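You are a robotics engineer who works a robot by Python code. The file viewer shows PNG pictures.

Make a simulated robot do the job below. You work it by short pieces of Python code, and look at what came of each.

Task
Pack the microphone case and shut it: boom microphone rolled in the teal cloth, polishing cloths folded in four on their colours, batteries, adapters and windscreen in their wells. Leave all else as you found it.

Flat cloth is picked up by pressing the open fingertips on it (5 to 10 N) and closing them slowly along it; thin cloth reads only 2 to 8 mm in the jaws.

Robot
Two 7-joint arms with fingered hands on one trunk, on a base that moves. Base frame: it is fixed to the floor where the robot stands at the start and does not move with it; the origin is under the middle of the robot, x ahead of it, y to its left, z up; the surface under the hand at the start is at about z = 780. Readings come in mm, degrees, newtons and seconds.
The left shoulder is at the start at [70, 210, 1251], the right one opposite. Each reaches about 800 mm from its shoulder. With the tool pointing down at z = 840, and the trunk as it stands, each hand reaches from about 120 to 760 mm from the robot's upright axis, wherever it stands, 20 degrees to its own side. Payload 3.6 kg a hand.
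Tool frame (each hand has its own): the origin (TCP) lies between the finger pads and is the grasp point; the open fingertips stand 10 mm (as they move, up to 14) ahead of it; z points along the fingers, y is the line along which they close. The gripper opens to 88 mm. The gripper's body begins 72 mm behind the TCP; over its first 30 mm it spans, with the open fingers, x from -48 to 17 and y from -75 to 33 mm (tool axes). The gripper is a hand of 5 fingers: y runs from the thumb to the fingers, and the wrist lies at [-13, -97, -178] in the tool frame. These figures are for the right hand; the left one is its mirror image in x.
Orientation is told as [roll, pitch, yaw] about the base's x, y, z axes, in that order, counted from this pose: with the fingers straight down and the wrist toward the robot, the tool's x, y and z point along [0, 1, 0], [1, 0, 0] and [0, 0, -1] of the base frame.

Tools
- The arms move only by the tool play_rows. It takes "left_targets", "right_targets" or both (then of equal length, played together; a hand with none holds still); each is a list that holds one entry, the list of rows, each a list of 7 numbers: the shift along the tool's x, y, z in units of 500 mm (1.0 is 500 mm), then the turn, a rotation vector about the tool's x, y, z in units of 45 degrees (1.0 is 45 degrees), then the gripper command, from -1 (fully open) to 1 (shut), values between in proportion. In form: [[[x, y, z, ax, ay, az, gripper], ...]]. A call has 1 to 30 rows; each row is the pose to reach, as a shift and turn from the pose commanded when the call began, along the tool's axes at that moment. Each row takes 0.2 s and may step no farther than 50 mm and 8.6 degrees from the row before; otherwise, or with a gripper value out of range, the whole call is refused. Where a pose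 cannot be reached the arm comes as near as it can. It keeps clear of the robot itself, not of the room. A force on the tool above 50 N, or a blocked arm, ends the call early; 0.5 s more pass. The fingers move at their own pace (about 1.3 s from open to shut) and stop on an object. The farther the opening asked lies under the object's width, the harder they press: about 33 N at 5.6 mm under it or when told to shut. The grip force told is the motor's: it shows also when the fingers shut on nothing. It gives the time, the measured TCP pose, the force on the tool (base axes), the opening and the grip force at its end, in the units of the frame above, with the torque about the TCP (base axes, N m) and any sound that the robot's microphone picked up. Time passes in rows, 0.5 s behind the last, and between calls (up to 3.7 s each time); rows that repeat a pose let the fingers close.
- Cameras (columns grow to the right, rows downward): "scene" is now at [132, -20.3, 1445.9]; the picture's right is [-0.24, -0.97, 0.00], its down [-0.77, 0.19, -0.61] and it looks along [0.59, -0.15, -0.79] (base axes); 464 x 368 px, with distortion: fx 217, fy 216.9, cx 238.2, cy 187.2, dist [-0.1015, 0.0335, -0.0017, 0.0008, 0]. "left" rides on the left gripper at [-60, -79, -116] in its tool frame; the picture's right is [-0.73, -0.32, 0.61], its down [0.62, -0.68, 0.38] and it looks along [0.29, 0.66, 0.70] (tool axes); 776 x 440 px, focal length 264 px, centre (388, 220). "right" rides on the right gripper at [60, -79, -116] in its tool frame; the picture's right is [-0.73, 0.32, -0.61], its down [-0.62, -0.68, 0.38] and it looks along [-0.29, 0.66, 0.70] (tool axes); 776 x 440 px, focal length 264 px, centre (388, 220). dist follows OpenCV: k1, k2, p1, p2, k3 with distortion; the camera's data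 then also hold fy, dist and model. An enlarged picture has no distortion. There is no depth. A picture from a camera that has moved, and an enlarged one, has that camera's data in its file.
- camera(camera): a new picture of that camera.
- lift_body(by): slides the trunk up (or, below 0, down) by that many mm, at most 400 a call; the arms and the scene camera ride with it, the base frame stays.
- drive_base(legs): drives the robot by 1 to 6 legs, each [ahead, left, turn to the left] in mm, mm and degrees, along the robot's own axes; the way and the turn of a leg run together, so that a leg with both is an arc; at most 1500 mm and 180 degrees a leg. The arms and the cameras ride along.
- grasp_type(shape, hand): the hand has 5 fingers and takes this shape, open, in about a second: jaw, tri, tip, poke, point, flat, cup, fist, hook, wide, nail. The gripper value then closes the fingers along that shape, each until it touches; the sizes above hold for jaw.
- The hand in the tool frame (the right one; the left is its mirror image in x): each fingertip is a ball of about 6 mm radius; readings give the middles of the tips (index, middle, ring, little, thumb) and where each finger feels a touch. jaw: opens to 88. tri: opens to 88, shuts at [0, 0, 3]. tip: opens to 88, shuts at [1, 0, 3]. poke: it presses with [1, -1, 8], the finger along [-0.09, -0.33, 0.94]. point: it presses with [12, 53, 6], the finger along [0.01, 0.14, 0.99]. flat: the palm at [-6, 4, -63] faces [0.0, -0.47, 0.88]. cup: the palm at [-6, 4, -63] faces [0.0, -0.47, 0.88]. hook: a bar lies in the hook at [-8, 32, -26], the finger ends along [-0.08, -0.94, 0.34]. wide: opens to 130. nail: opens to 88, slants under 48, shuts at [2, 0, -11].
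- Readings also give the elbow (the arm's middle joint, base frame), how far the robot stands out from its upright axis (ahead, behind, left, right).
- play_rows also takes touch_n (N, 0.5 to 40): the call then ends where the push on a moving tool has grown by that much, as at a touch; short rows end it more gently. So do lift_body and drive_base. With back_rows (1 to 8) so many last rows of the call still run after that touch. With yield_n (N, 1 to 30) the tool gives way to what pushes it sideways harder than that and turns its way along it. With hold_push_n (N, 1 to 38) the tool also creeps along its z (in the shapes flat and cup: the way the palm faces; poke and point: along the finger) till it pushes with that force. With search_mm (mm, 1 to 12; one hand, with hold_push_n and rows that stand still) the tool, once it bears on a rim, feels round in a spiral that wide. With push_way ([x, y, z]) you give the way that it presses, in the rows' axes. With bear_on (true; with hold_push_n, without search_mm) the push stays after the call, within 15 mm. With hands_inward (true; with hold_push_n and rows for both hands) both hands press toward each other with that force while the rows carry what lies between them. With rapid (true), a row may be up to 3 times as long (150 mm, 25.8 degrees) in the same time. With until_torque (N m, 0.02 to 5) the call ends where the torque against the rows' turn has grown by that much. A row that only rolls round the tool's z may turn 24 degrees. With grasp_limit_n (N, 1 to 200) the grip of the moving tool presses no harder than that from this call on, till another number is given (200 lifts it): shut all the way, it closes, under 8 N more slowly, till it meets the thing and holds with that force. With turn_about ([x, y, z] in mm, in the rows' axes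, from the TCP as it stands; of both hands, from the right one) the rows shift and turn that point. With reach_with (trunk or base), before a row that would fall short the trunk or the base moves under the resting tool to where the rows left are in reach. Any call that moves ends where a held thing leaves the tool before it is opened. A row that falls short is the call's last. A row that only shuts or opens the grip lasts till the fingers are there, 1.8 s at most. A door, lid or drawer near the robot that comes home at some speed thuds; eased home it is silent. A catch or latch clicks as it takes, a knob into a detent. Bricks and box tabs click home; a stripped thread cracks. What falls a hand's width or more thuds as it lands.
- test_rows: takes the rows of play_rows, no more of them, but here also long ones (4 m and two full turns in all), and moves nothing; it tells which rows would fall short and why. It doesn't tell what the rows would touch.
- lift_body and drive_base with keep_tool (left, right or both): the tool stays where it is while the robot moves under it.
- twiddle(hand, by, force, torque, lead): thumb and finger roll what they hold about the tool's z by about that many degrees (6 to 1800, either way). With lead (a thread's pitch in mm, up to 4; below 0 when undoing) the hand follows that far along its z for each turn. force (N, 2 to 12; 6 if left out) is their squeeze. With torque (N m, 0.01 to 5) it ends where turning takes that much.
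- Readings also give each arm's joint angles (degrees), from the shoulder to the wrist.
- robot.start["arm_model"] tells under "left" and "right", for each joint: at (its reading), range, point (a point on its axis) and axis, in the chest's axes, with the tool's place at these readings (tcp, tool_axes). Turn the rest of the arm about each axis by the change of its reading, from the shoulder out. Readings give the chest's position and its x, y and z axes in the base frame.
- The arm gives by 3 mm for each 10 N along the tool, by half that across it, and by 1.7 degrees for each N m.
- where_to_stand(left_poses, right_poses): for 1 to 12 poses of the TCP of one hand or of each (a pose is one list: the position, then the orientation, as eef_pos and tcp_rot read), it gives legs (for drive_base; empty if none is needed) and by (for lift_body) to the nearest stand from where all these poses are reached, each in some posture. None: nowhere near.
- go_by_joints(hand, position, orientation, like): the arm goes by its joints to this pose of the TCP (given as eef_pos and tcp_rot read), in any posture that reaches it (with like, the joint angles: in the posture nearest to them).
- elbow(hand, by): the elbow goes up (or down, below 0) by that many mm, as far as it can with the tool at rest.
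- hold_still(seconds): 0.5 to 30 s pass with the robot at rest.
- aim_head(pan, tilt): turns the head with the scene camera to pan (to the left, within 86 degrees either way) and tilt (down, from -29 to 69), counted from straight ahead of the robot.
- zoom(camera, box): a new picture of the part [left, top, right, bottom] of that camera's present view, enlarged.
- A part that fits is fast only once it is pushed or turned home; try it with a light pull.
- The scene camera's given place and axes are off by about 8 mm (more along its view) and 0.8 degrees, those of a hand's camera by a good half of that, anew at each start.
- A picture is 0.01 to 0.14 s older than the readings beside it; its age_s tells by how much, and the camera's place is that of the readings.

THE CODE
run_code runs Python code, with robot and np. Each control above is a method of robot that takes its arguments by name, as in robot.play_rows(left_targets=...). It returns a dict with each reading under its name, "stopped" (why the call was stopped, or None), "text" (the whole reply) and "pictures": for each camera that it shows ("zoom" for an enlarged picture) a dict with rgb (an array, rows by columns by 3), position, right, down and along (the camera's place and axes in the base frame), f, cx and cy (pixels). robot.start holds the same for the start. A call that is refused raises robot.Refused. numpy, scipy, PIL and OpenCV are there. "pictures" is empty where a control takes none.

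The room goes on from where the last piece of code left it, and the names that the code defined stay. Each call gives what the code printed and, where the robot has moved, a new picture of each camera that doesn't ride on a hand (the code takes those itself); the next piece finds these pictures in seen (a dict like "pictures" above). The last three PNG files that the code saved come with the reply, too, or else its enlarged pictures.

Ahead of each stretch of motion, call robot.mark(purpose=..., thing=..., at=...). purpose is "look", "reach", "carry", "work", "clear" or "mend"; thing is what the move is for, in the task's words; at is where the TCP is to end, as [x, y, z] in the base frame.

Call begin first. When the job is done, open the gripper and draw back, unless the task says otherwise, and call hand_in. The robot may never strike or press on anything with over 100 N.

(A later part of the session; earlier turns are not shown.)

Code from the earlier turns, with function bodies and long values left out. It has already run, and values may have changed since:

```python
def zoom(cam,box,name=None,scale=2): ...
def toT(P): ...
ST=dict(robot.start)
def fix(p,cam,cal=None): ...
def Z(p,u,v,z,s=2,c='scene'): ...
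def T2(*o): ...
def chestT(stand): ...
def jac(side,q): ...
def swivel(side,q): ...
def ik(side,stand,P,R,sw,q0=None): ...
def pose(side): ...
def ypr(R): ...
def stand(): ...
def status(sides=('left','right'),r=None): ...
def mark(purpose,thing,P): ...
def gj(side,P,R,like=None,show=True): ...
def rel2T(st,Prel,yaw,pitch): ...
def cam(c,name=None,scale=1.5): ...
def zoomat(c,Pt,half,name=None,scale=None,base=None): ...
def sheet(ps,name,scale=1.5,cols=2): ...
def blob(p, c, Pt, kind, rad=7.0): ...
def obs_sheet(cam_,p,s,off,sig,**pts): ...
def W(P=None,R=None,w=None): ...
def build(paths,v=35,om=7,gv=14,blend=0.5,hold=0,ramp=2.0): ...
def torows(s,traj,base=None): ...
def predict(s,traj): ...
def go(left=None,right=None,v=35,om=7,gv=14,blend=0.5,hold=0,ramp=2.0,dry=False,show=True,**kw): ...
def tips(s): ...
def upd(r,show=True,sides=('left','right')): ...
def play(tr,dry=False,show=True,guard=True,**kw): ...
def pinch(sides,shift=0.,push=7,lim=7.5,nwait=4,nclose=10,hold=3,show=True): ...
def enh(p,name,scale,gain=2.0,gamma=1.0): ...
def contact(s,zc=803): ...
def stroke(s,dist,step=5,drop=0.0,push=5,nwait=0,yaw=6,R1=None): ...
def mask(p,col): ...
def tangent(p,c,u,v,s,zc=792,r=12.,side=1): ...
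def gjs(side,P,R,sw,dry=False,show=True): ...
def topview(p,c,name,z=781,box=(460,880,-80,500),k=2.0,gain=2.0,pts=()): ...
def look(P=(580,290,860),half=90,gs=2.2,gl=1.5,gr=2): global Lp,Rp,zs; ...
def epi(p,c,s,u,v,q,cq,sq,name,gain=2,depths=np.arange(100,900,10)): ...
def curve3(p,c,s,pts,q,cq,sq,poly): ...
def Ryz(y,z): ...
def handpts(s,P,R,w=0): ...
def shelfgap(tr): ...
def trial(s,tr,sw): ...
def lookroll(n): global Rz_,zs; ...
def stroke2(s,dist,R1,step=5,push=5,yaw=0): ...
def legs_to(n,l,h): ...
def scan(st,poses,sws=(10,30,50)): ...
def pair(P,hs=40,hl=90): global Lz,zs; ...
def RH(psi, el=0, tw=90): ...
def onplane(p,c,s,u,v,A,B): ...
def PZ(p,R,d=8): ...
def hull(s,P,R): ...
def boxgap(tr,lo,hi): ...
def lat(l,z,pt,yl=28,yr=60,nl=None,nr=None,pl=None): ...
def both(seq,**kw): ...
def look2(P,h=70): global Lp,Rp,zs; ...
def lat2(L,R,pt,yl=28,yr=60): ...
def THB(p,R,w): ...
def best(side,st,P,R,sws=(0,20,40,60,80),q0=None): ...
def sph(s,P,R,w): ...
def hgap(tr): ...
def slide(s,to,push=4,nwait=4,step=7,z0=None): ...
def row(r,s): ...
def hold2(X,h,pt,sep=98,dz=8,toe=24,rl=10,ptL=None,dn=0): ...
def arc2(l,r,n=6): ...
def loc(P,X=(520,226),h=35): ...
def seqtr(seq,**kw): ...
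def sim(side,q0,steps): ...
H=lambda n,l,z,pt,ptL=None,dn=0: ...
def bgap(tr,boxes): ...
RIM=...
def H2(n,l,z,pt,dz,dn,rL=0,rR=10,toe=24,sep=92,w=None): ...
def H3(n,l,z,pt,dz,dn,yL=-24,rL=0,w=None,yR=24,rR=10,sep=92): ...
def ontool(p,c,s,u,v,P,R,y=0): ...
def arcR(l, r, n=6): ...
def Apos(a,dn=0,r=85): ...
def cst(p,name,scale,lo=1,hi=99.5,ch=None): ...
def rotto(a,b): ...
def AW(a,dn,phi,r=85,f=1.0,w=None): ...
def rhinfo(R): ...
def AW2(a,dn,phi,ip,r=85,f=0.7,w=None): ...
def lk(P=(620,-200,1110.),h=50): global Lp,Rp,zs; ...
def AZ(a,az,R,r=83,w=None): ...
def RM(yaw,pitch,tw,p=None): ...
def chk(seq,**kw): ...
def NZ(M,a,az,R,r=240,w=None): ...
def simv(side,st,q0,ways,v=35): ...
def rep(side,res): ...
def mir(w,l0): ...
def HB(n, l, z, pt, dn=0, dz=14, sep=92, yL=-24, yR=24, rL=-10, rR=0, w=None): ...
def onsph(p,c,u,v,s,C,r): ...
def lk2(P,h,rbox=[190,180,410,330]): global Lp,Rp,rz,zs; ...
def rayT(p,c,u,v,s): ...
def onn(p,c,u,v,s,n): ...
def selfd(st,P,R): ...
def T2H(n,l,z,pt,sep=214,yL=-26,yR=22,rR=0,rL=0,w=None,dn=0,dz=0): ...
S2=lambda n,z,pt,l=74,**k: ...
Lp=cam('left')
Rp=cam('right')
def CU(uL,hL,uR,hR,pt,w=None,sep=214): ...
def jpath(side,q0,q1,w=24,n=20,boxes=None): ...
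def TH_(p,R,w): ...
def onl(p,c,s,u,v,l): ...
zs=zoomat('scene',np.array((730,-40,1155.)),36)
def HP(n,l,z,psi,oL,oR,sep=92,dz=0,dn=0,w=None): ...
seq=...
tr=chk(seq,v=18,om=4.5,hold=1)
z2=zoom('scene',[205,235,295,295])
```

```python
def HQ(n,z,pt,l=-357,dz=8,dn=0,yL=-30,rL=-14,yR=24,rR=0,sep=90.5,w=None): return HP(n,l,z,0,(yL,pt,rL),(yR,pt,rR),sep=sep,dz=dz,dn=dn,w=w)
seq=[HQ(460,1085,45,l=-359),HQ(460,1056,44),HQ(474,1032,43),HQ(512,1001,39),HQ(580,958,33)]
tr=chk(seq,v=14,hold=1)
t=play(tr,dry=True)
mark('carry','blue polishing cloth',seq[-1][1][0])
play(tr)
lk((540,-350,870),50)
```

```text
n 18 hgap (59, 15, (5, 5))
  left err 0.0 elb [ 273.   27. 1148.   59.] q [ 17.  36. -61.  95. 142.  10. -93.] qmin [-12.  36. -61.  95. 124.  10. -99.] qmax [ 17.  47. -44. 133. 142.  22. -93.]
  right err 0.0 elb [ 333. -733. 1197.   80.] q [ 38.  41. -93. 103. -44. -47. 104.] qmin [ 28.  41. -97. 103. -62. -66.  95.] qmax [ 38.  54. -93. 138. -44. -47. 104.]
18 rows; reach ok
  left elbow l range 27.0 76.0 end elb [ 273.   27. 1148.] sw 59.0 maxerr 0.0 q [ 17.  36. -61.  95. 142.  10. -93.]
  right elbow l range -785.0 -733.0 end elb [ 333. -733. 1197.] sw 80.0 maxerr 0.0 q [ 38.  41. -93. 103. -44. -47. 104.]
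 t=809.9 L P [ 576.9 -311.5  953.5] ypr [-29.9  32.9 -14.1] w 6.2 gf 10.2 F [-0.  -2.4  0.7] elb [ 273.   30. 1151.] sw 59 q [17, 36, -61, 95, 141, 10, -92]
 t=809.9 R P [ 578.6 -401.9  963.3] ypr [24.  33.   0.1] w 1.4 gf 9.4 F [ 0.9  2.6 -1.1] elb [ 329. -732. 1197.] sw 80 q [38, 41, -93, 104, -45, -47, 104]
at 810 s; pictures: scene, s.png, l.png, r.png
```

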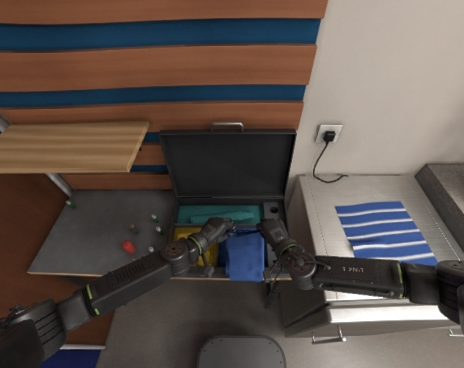

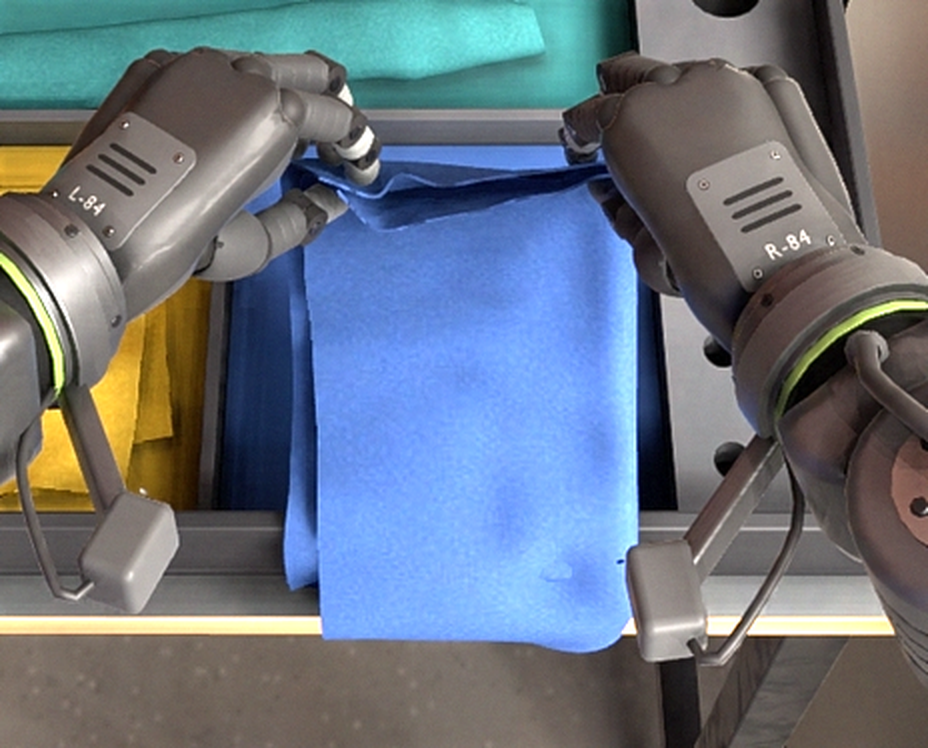

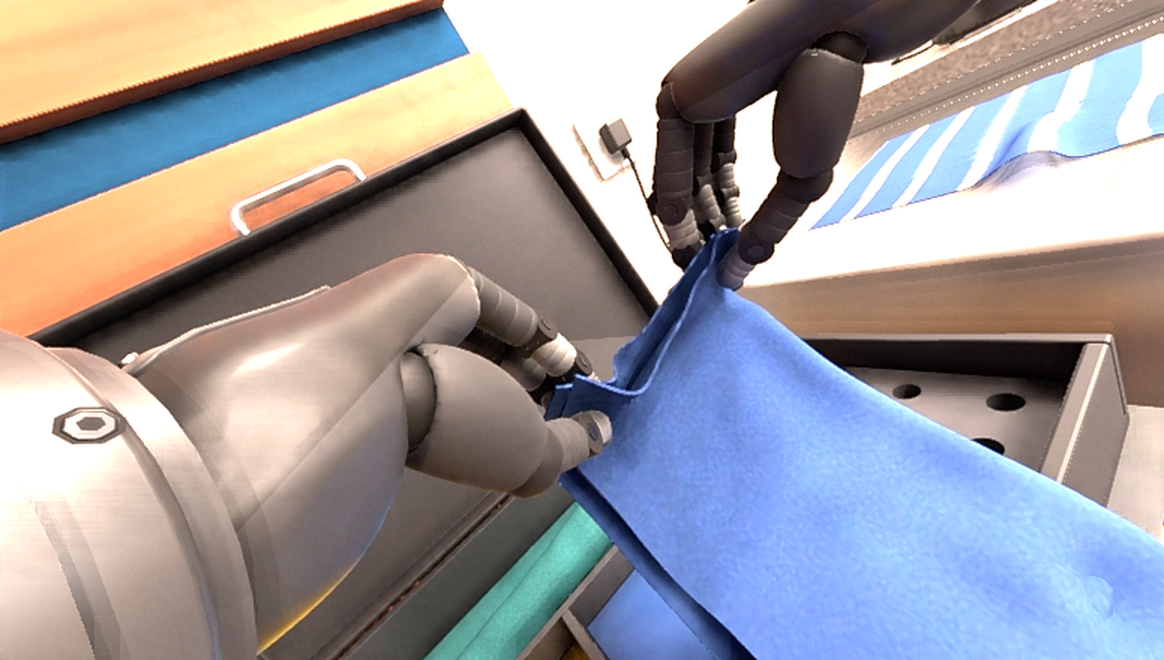

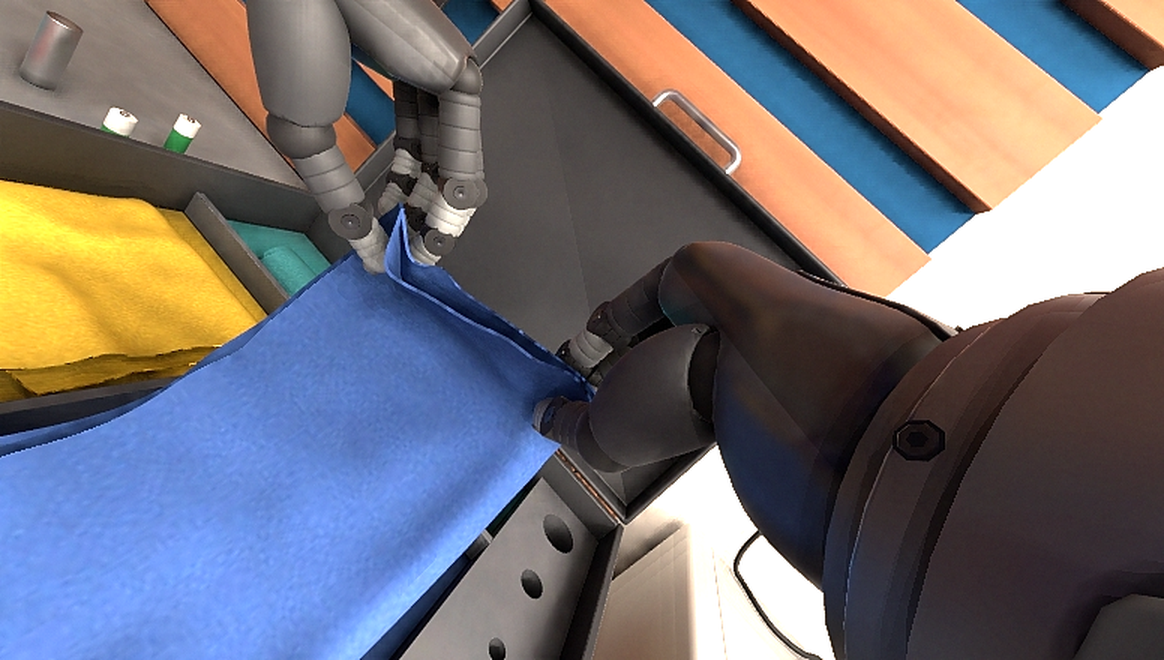

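```python
seq=[HQ(648,921,28,sep=89),HQ(697,894,24,sep=89,yL=-28,rL=-15,yR=22)]
tr=chk(seq,v=12,hold=1)
mark('carry','blue polishing cloth',seq[-1][1][0])
play(tr)
lk((590,-350,830),45)
```

```text
n 15 hgap (53, 12, (5, 5))
  left err 0.0 elb [ 371.  -60. 1165.   66.] q [ 37.  19. -70.  53. 150.  -5. -88.] qmin [ 18.  19. -70.  53. 141.  -5. -92.] qmax [ 37.  36. -61.  95. 150.  10. -88.]
  right err 0.0 elb [ 389. -654. 1195.   84.] q [ 46.  24. -93.  68. -31. -28. 105.] qmin [ 38.  24. -93.  68. -44. -46. 104.] qmax [ 46.  41. -93. 103. -31. -28. 105.]
 t=813.3 L P [ 695.9 -310.6  892.1] ypr [-27.9  23.8 -15.2] w 6.2 gf 9.8 F [-0.4 -3.5  0.9] elb [ 370.  -59. 1162.] sw 65 q [37, 19, -69, 53, 145, -5, -84]
 t=813.3 R P [ 695.2 -402.4  899.7] ypr [21.9 24.   0.1] w 1.4 gf 10.3 F [ 0.6  3.3 -0.8] elb [ 388. -656. 1192.] sw 84 q [46, 25, -93, 68, -31, -28, 105]
at 813 s; pictures: scene, s.png, l.png, r.png
```

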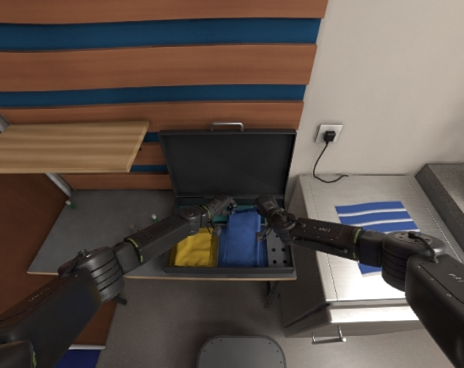

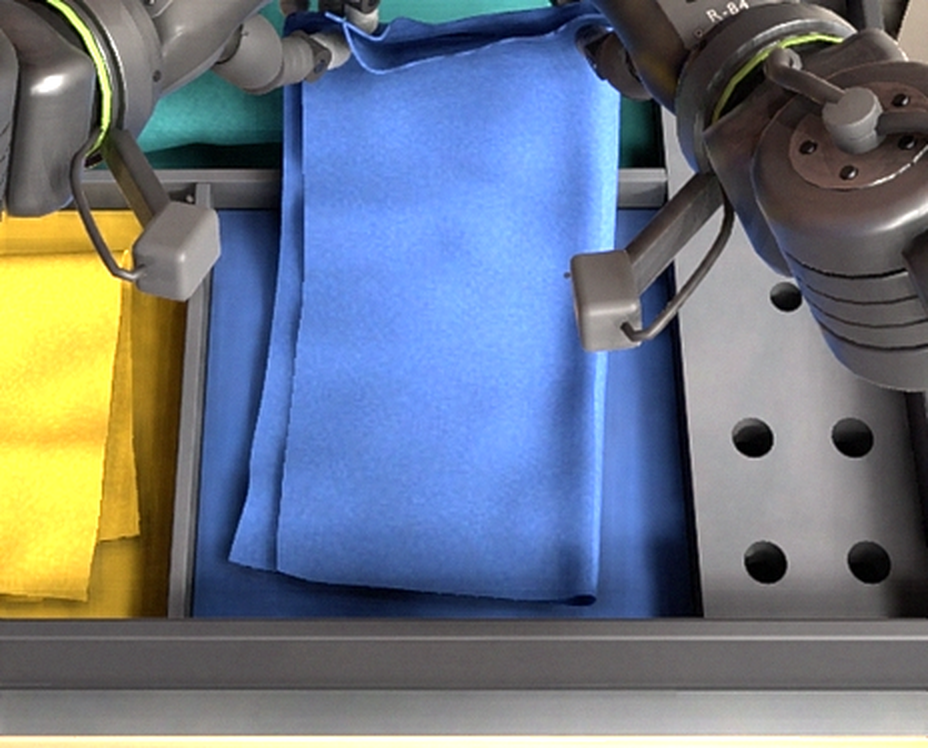

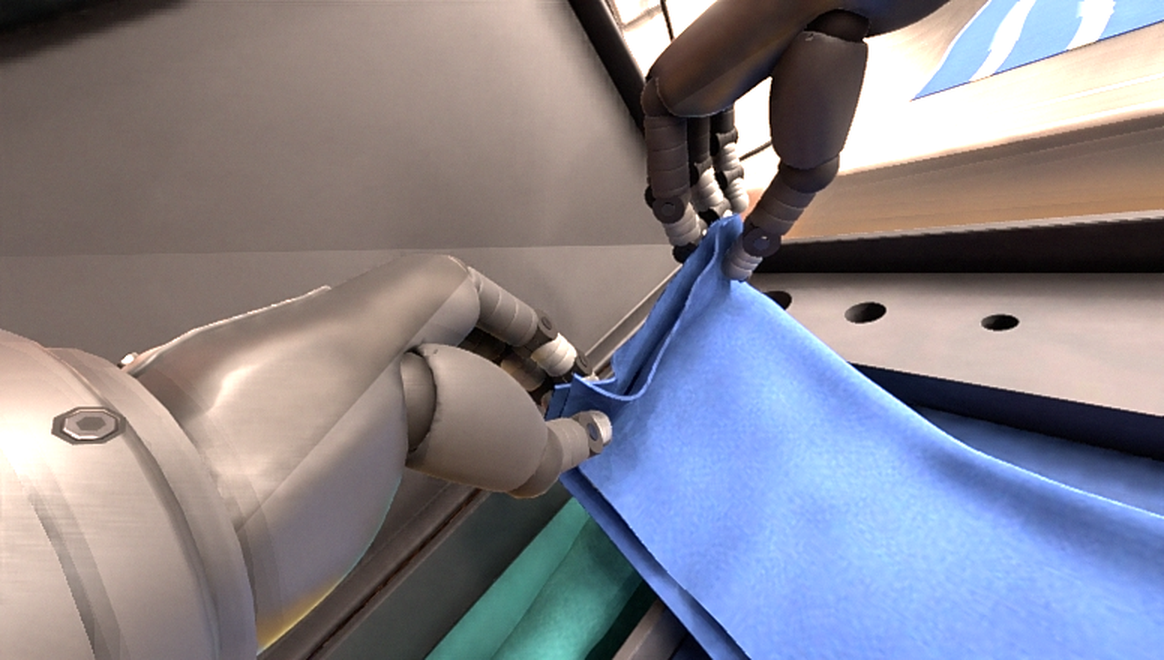

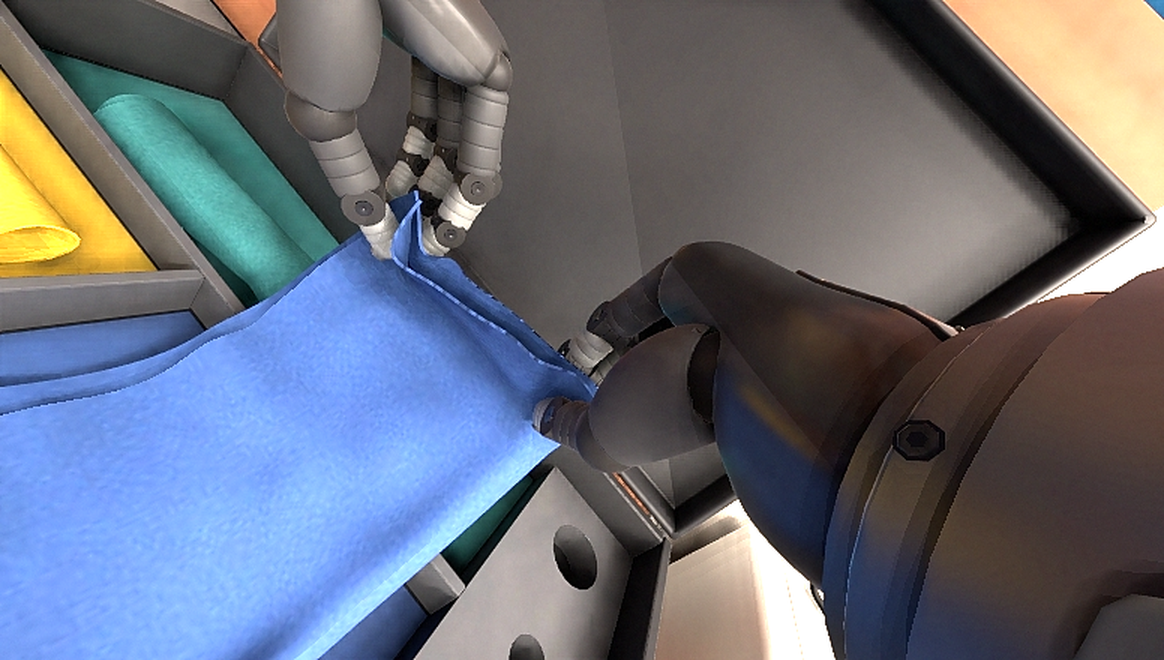

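```python
print([Z(zs,*uv,z).round().tolist() for uv,z in [((230,561),792),((278,572),794),((430,590),794),((596,603),795),((250,470),792),((285,440),794),((270,340),792),((298,330),794),((600,450),797),((606,370),797)]])
for k,uv in dict(brass=(786,296),b1=(753,438),b2=(852,437),b3=(765,561),b4=(869,561)).items(): print(k,Z(zs,*uv,811).round(1))
for s in ('left','right'):
    P,R=pose(s);t=np.array(ST[s+'_fingertips']);print(s,(P+R@((t[0]+t[1])/4+t[4]/2)).round(1),t.round())
print('cornerD',T2((Lp,'left',1.5,557,384),(Rp,'right',1.5,410,195)),'cornerC',T2((Lp,'left',1.5,577,377),(Rp,'right',1.5,416,191),(zs,'scene',2,326,14)))
```

```text
[[532.0, -268.0, 792.0], [528.0, -285.0, 794.0], [521.0, -339.0, 794.0], [517.0, -398.0, 795.0], [566.0, -273.0, 792.0], [576.0, -286.0, 794.0], [617.0, -278.0, 792.0], [620.0, -289.0, 794.0], [572.0, -402.0, 797.0], [603.0, -406.0, 797.0]]
brass [ 626.1 -474.1  811. ]
b1 [ 570.5 -456.4  811. ]
b2 [ 570.9 -492.2  811. ]
b3 [ 526.  -456.3  811. ]
b4 [ 526.1 -492.5  811. ]
left [ 697.9 -312.2  890.8] [[ -6.   8.   3.]
 [  9.   9.   3.]
 [ 23.   4.  -0.]
 [ 36.   5. -11.]
 [ -2.  -5.   1.]]
right [ 696.5 -402.1  897.1] [[  5.   8.   5.]
 [ -9.   5.   3.]
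 [-22.  -0.   0.]
 [-36.   2. -10.]
 [  2.  -6.   2.]]
cornerD (array([ 686.4, -304.2,  912.5]), [1.9, 1.9]) cornerC (array([ 683.3, -306.2,  915.1]), [3.7, 0.4, 4.0])
at 813 s; pictures: none, as the robot has not moved
```

```python
seq=[HQ(660,903,22,l=-354,sep=88,yL=-28,rL=-15,yR=20,dz=7,dn=3),HQ(615,872,19,l=-348,sep=87,yL=-28,rL=-16,yR=18,dz=5,dn=6),HQ(578,836,17,l=-343,sep=87,yL=-28,rL=-17,yR=16,dz=3,dn=8)]
tr=chk(seq,v=12,hold=1);print(bgap(tr,RIM))
print(predict('left',tr['left'])[:,5:].round())
t=play(tr,dry=True)
```

```text
n 16 hgap (48, 13, (15, 15))
  left err 0.0 elb [ 319.  -15. 1146.   70.] q [ 28.  28. -75.  69. 144.   4. -80.] qmin [ 28.  20. -82.  55. 144.  -4. -83.] qmax [ 40.  29. -71.  71. 150.   7. -79.]
  right err 0.0 elb [ 349. -658. 1160.   77.] q [ 37.  25. -98.  80. -29. -47. 103.] qmin [ 37.  25. -98.  69. -30. -47. 100.] qmax [ 47.  28. -93.  82. -24. -29. 104.]
{'left': (21.1, 14.0, 3.0, 3.0), 'right': (32.0, 14.0, 5.0, 2.0)}
[[ 38.  20. -71.  55. 146.  -4. -83.]
 [ 38.  22. -74.  58. 147.  -1. -81.]
 [ 39.  24. -77.  63. 148.   2. -80.]
 [ 40.  26. -80.  66. 149.   4. -79.]
 [ 40.  27. -82.  69. 150.   6. -79.]
 [ 39.  28. -82.  69. 150.   6. -79.]
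 [ 38.  28. -82.  70. 149.   6. -79.]
 [ 37.  28. -82.  71. 149.   7. -79.]
 [ 36.  29. -81.  71. 149.   7. -79.]
 [ 34.  29. -81.  71. 148.   7. -79.]
 [ 33.  29. -79.  71. 147.   6. -79.]
 [ 31.  28. -78.  70. 146.   6. -80.]
 [ 29.  28. -77.  70. 145.   5. -80.]
 [ 28.  28. -76.  69. 144.   4. -80.]
 [ 28.  28. -75.  69. 144.   4. -80.]
 [ 28.  28. -75.  69. 144.   4. -80.]]
16 rows; reach ok
  left elbow l range -55.0 -11.0 end elb [ 319.  -15. 1146.] sw 70.0 maxerr 0.0 q [ 28.  28. -75.  69. 144.   4. -80.]
  right elbow l range -675.0 -658.0 end elb [ 349. -658. 1160.] sw 77.0 maxerr 0.0 q [ 37.  25. -98.  80. -29. -47. 103.]
at 813 s; pictures: scene
```

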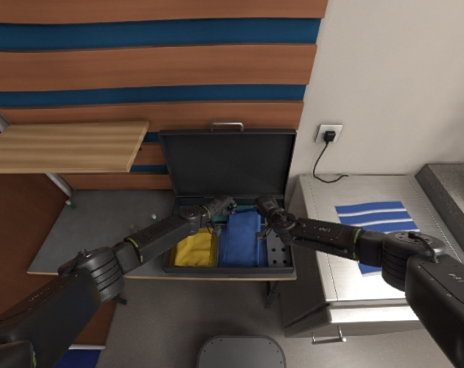

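```python
mark('work','blue polishing cloth',seq[-1][1][0])
play(tr)
lk((590,-345,815),42)
```

```text
t=816.8 L P [ 583.3 -298.5  837.7] ypr [-27.8  17.2 -16.8] w 6.2 gf 10.0 F [-0.4 -1.5  0.3] elb [ 321.  -13. 1145.] sw 71 q [28, 28, -76, 69, 132, 4, -67]
 t=816.8 R P [ 575.4 -388.1  840.1] ypr [16.1 17.3 -0.3] w 1.4 gf 10.2 F [-0.2  1.  -0.7] elb [ 349. -658. 1158.] sw 77 q [36, 25, -97, 79, -30, -46, 104]
at 817 s; pictures: scene, s.png, l.png, r.png
```

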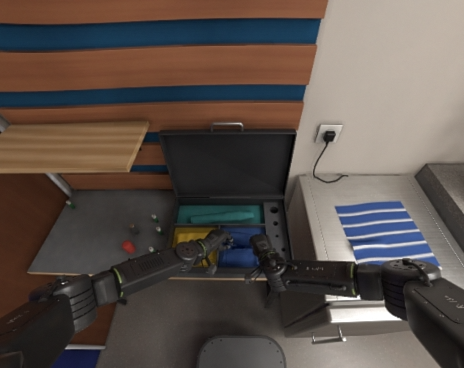

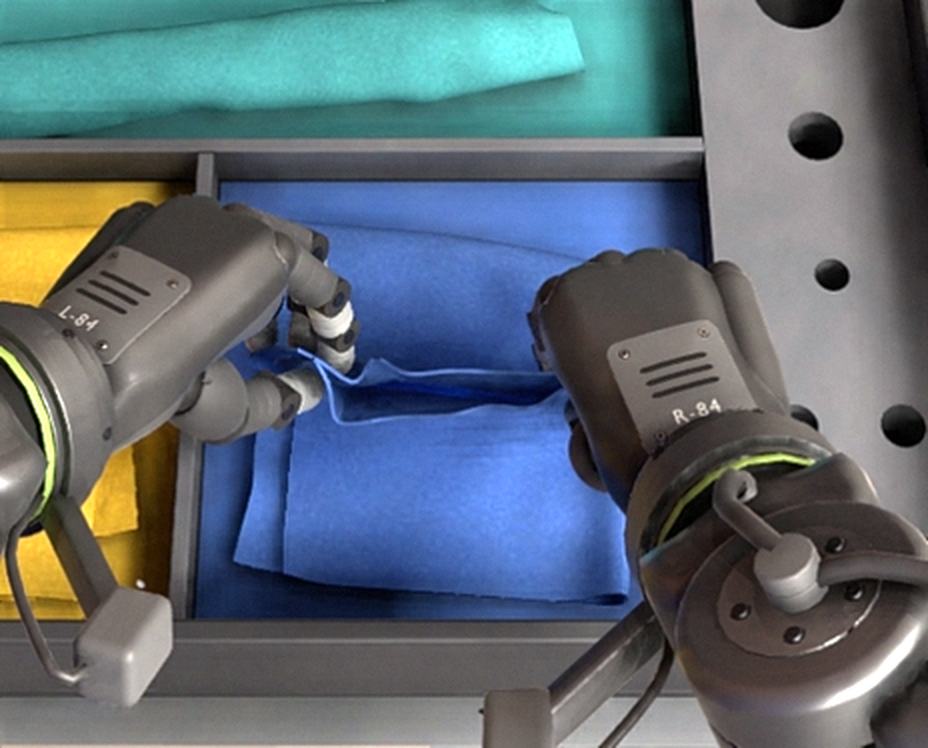

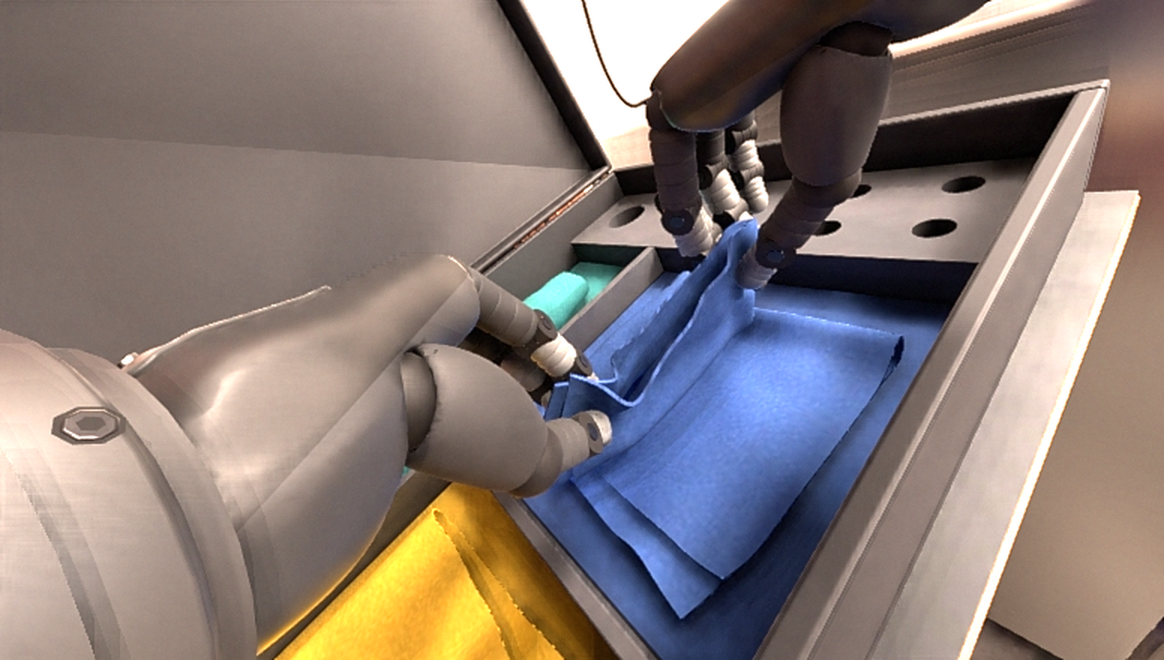

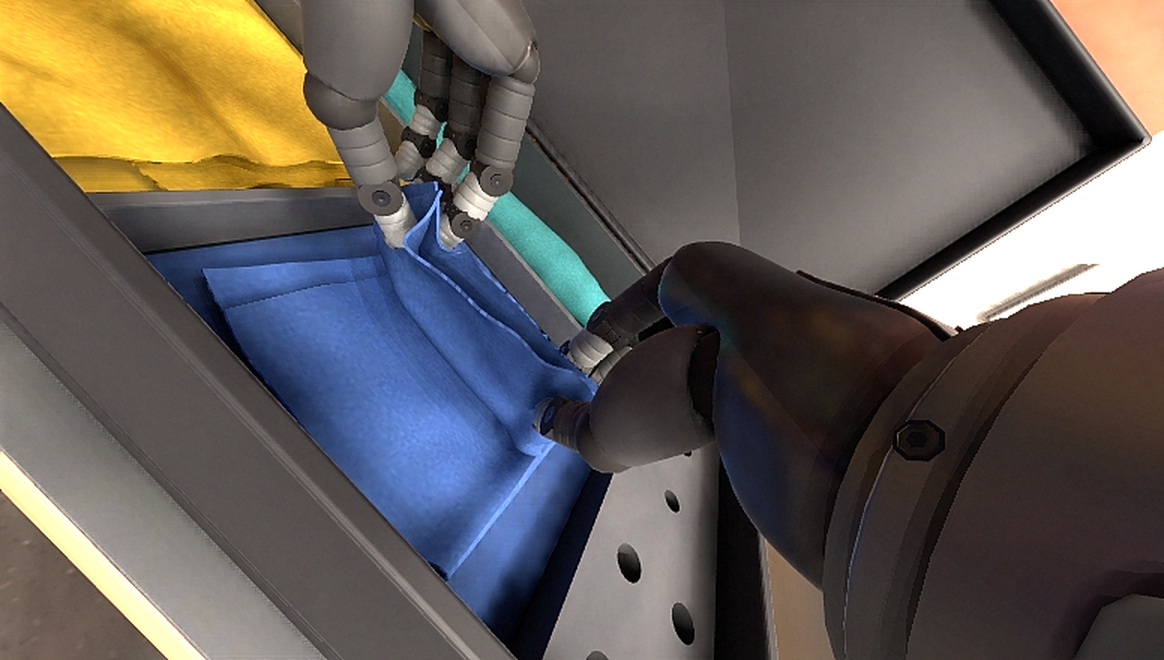

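```python
for z in (790,808): print(z,[Z(zs,*uv,z).round().tolist() for uv in [(330,225),(400,230),(480,241),(560,256)]])
print([Z(zs,*uv,z).round().tolist() for uv,z in [((234,561),792),((284,574),794),((626,602),795)]])
print(toT(fix(zs,'scene')['position']))
```

```text
790 [[656.0, -296.0, 790.0], [654.0, -322.0, 790.0], [649.0, -351.0, 790.0], [643.0, -380.0, 790.0]]
808 [[647.0, -297.0, 808.0], [645.0, -322.0, 808.0], [640.0, -351.0, 808.0], [634.0, -379.0, 808.0]]
[[531.0, -267.0, 792.0], [526.0, -284.0, 794.0], [517.0, -397.0, 795.0]]
[ 259.5 -337.6 1574.5]
at 817 s; pictures: none, as the robot has not moved
```

```python
kw=dict(l=-341,sep=87,yL=-28,rL=-15,yR=16,dz=0,dn=9)
seq=[HQ(559,821,19,**kw)]
tr=chk(seq,v=8,hold=1);print(bgap(tr,RIM))
seq2=[HQ(557,822,19,w=16,**kw),HQ(549,840,19,w=20,**kw),HQ(545,885,19,w=24,**{**kw,'sep':100})]
print(bgap({'left':[(x[0][0],x[0][1],x[0][2]) for x in seq2],'right':[(x[1][0],x[1][1],x[1][2]) for x in seq2]},RIM))
mark('work','blue polishing cloth',seq[-1][1][0])
play(tr)
lk((570,-345,815),42)
```

```text
n 7 hgap (46, 5, (15, 15))
  left err 0.0 elb [ 286.  -21. 1127.   61.] q [ 19.  26. -66.  69. 123.   3. -71.] qmin [ 19.  26. -76.  69. 123.   3. -71.] qmax [ 28.  28. -66.  69. 131.   5. -67.]
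  right err 0.0 elb [ 334. -652. 1147.   74.] q [ 33.  24. -98.  77. -36. -48. 108.] qmin [ 33.  24. -98.  77. -36. -48. 104.] qmax [ 36.  25. -97.  79. -29. -47. 108.]
{'left': (9.3, 5.0, 3.0, 3.0), 'right': (10.2, 5.0, 0.0, 10.0)}
{'left': (14.2, 0.0, 3.0, 3.0), 'right': (4.8, 0.0, 0.0, 10.0)}
 t=818.7 L P [ 562.5 -296.4  821.8] ypr [-28.1  18.8 -14.9] w 6.2 gf 10.1 F [-0.3  0.1 -0.2] elb [ 289.  -20. 1127.] sw 61 q [19, 26, -67, 69, 123, 4, -70]
 t=818.7 R P [ 551.8 -384.7  824.4] ypr [16.  18.7  0. ] w 1.4 gf 10.2 F [ 0.9  1.1 -0.2] elb [ 332. -649. 1147.] sw 74 q [32, 24, -97, 77, -36, -48, 108]
at 819 s; pictures: scene, s.png, l.png, r.png
```

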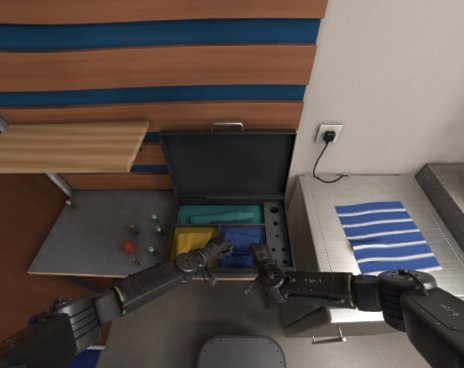

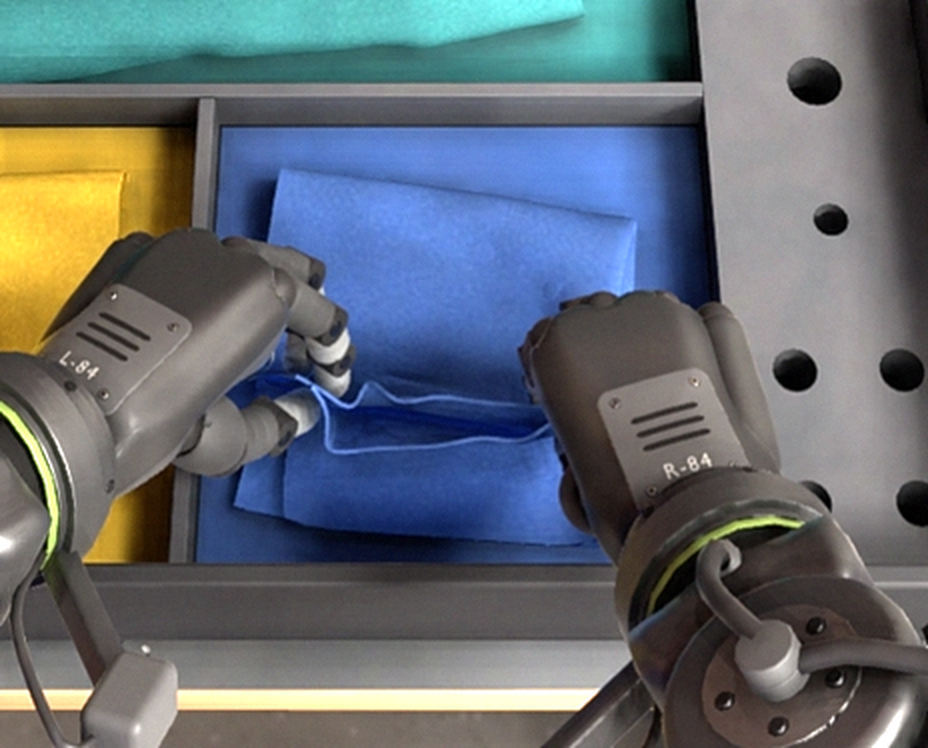

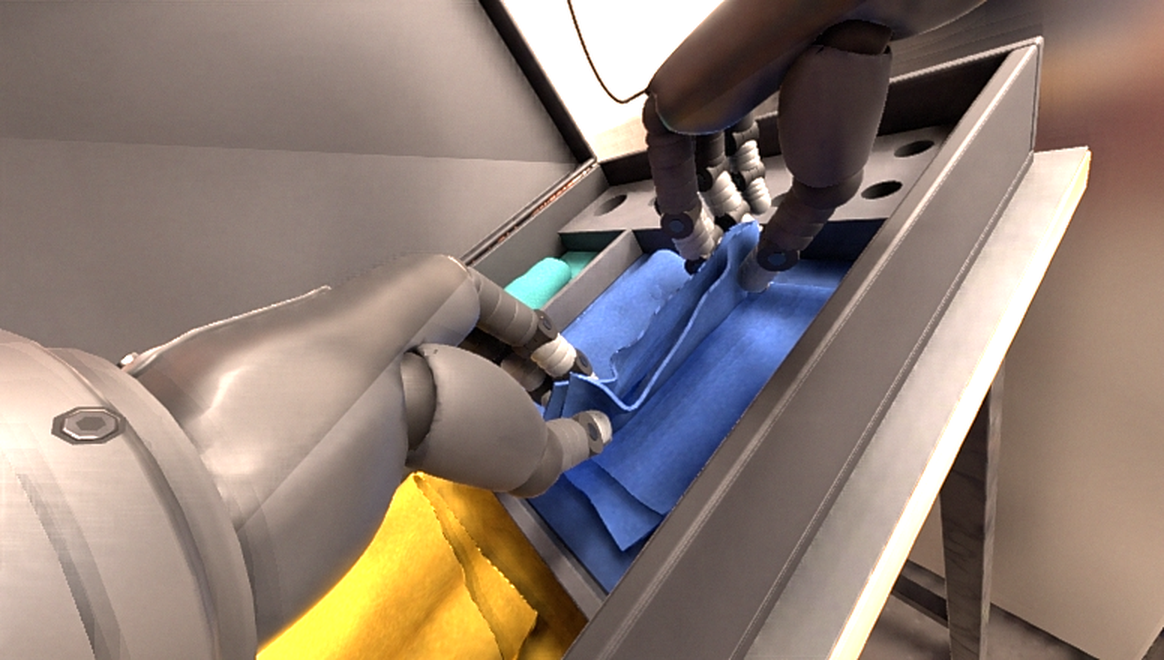

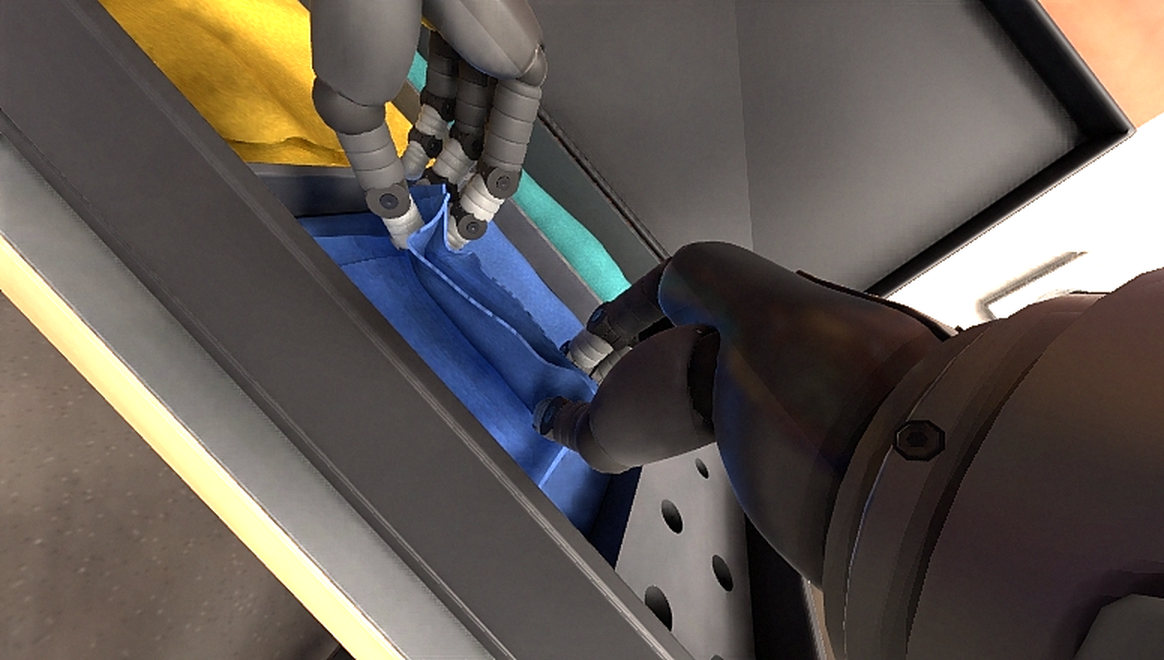

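```python
seq2=[HQ(558,822,19,w=16,**kw),HQ(558,823,19,w=16,**kw),HQ(550,843,19,w=20,**kw),HQ(545,885,19,w=24,**{**kw,'sep':110}),HQ(545,935,17,w=28,**{**kw,'sep':200,'yL':-25,'rL':-8})]
tr=seqtr(seq2,v=14,gv=8)
for s in tr: tr[s]=tr[s][:3]+[tr[s][2]]+tr[s][3:]
chk(tr);print(bgap(tr,RIM));print([(round(p[0][2]),round(p[2])) for p in tr['right']])
mark('clear','blue polishing cloth',seq2[-1][1][0])
play(tr)
lk((580,-345,800),42)
```

```text
n 15 hgap (47, 0, (15, 15))
  left err 0.0 elb [ 333.   80. 1231.   92.] q [ 44.  49. -97. 106. 158.  33. -83.] qmin [ 20.  27. -97.  69. 123.   4. -83.] qmax [ 44.  49. -67. 106. 158.  33. -69.]
  right err 0.0 elb [ 333. -747. 1211.   83.] q [ 41.  44. -97. 110. -21. -55.  94.] qmin [ 33.  24. -97.  77. -36. -56.  94.] qmax [ 41.  44. -97. 110. -21. -47. 108.]
{'left': (8.7, 0.0, 3.0, 3.0), 'right': (6.1, 2.0, 0.0, 10.0)}
[(824, 2), (824, 8), (826, 15), (826, 15), (836, 18), (849, 20), (861, 22), (874, 23), (887, 24), (897, 25), (907, 26), (917, 26), (927, 27), (934, 28), (937, 28)]
 t=822.2 L P [ 549.6 -240.1  938.5] ypr [-25.4  16.7  -7.9] w 27.1 gf 0.1 F [ 0.5 -0.8 -0.2] elb [ 329.   82. 1232.] sw 91 q [42, 49, -95, 106, 159, 32, -85]
 t=822.2 R P [ 541.  -440.5  936.6] ypr [16.1 17.  -0.2] w 27.3 gf 0.1 F [ 0.  -0.9  0. ] elb [ 333. -746. 1210.] sw 82 q [40, 44, -97, 110, -22, -56, 94]
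at 822 s; pictures: scene, s.png, l.png, r.png
```

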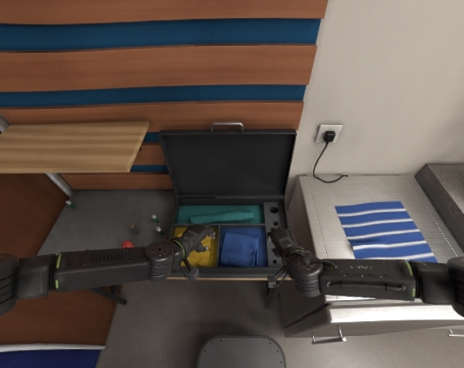

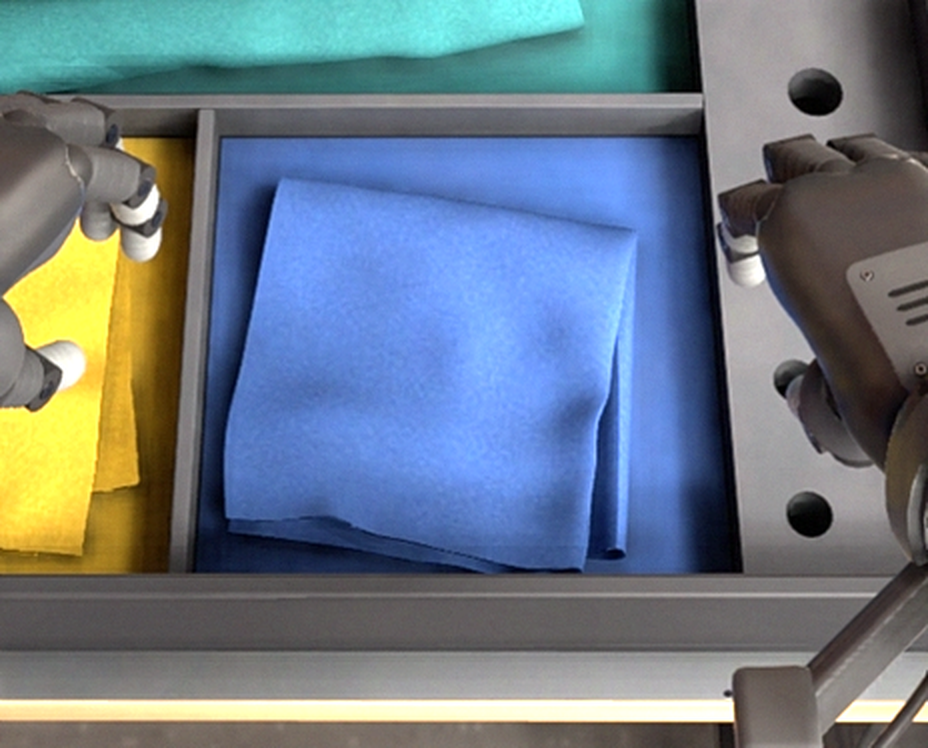

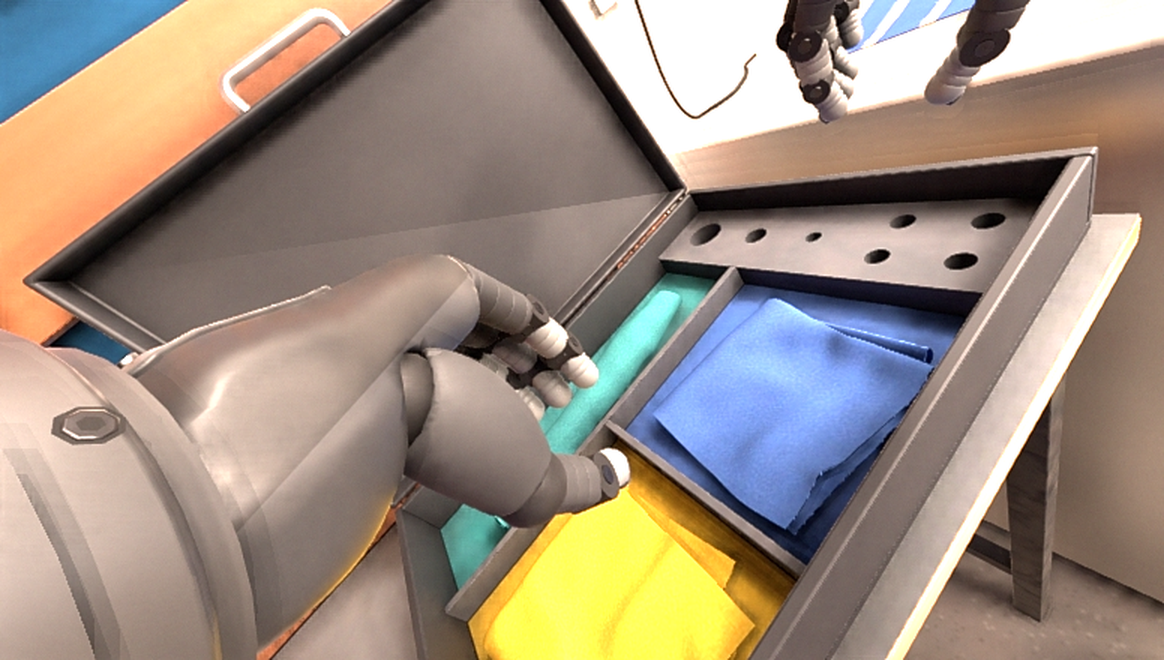

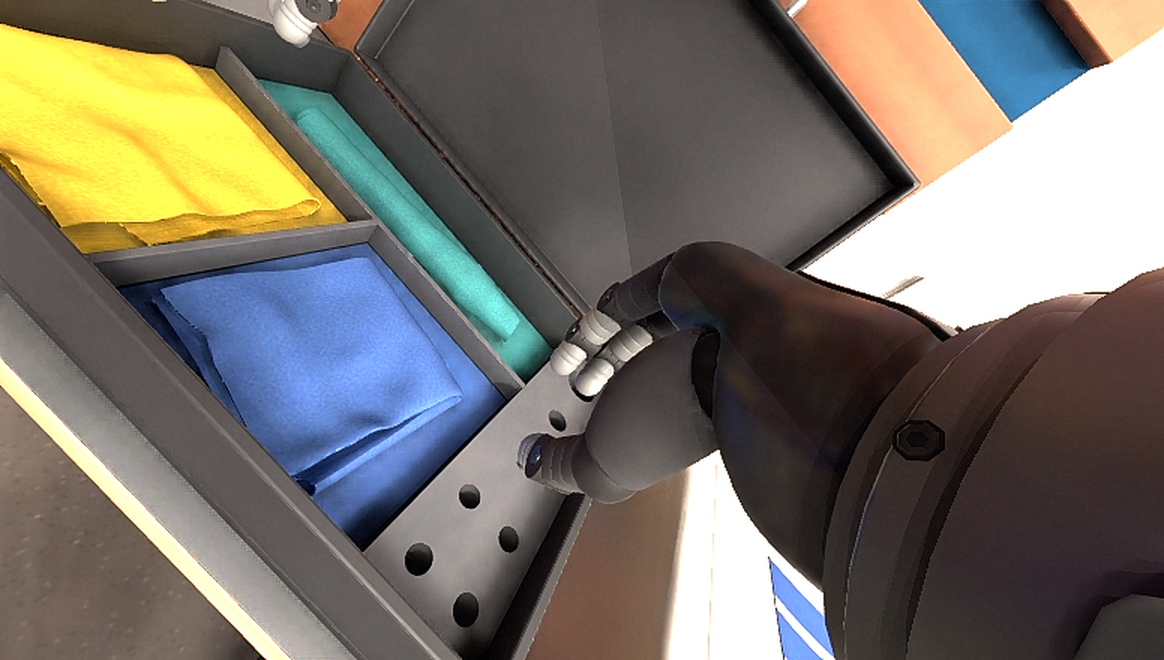

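```python
lz=zoom('left',[420,170,640,380]);enh(lz,'l.png',1.5,2.2)
rz=zoom('right',[240,260,400,430]);enh(rz,'r.png',1.5,2.6)
lw=zoom('left',[440,110,700,220]);enh(lw,'w.png',1.5,2.4)
print([Z(zs,*uv,z).round().tolist() for uv,z in [((280,178),803),((636,231),803),((582,569),798),((226,519),800),((626,555),795)]])
```

```text
[[650.0, -278.0, 803.0], [629.0, -406.0, 803.0], [512.0, -382.0, 798.0], [528.0, -265.0, 800.0], [518.0, -397.0, 795.0]]
at 822 s; pictures: l.png, r.png, w.png
```

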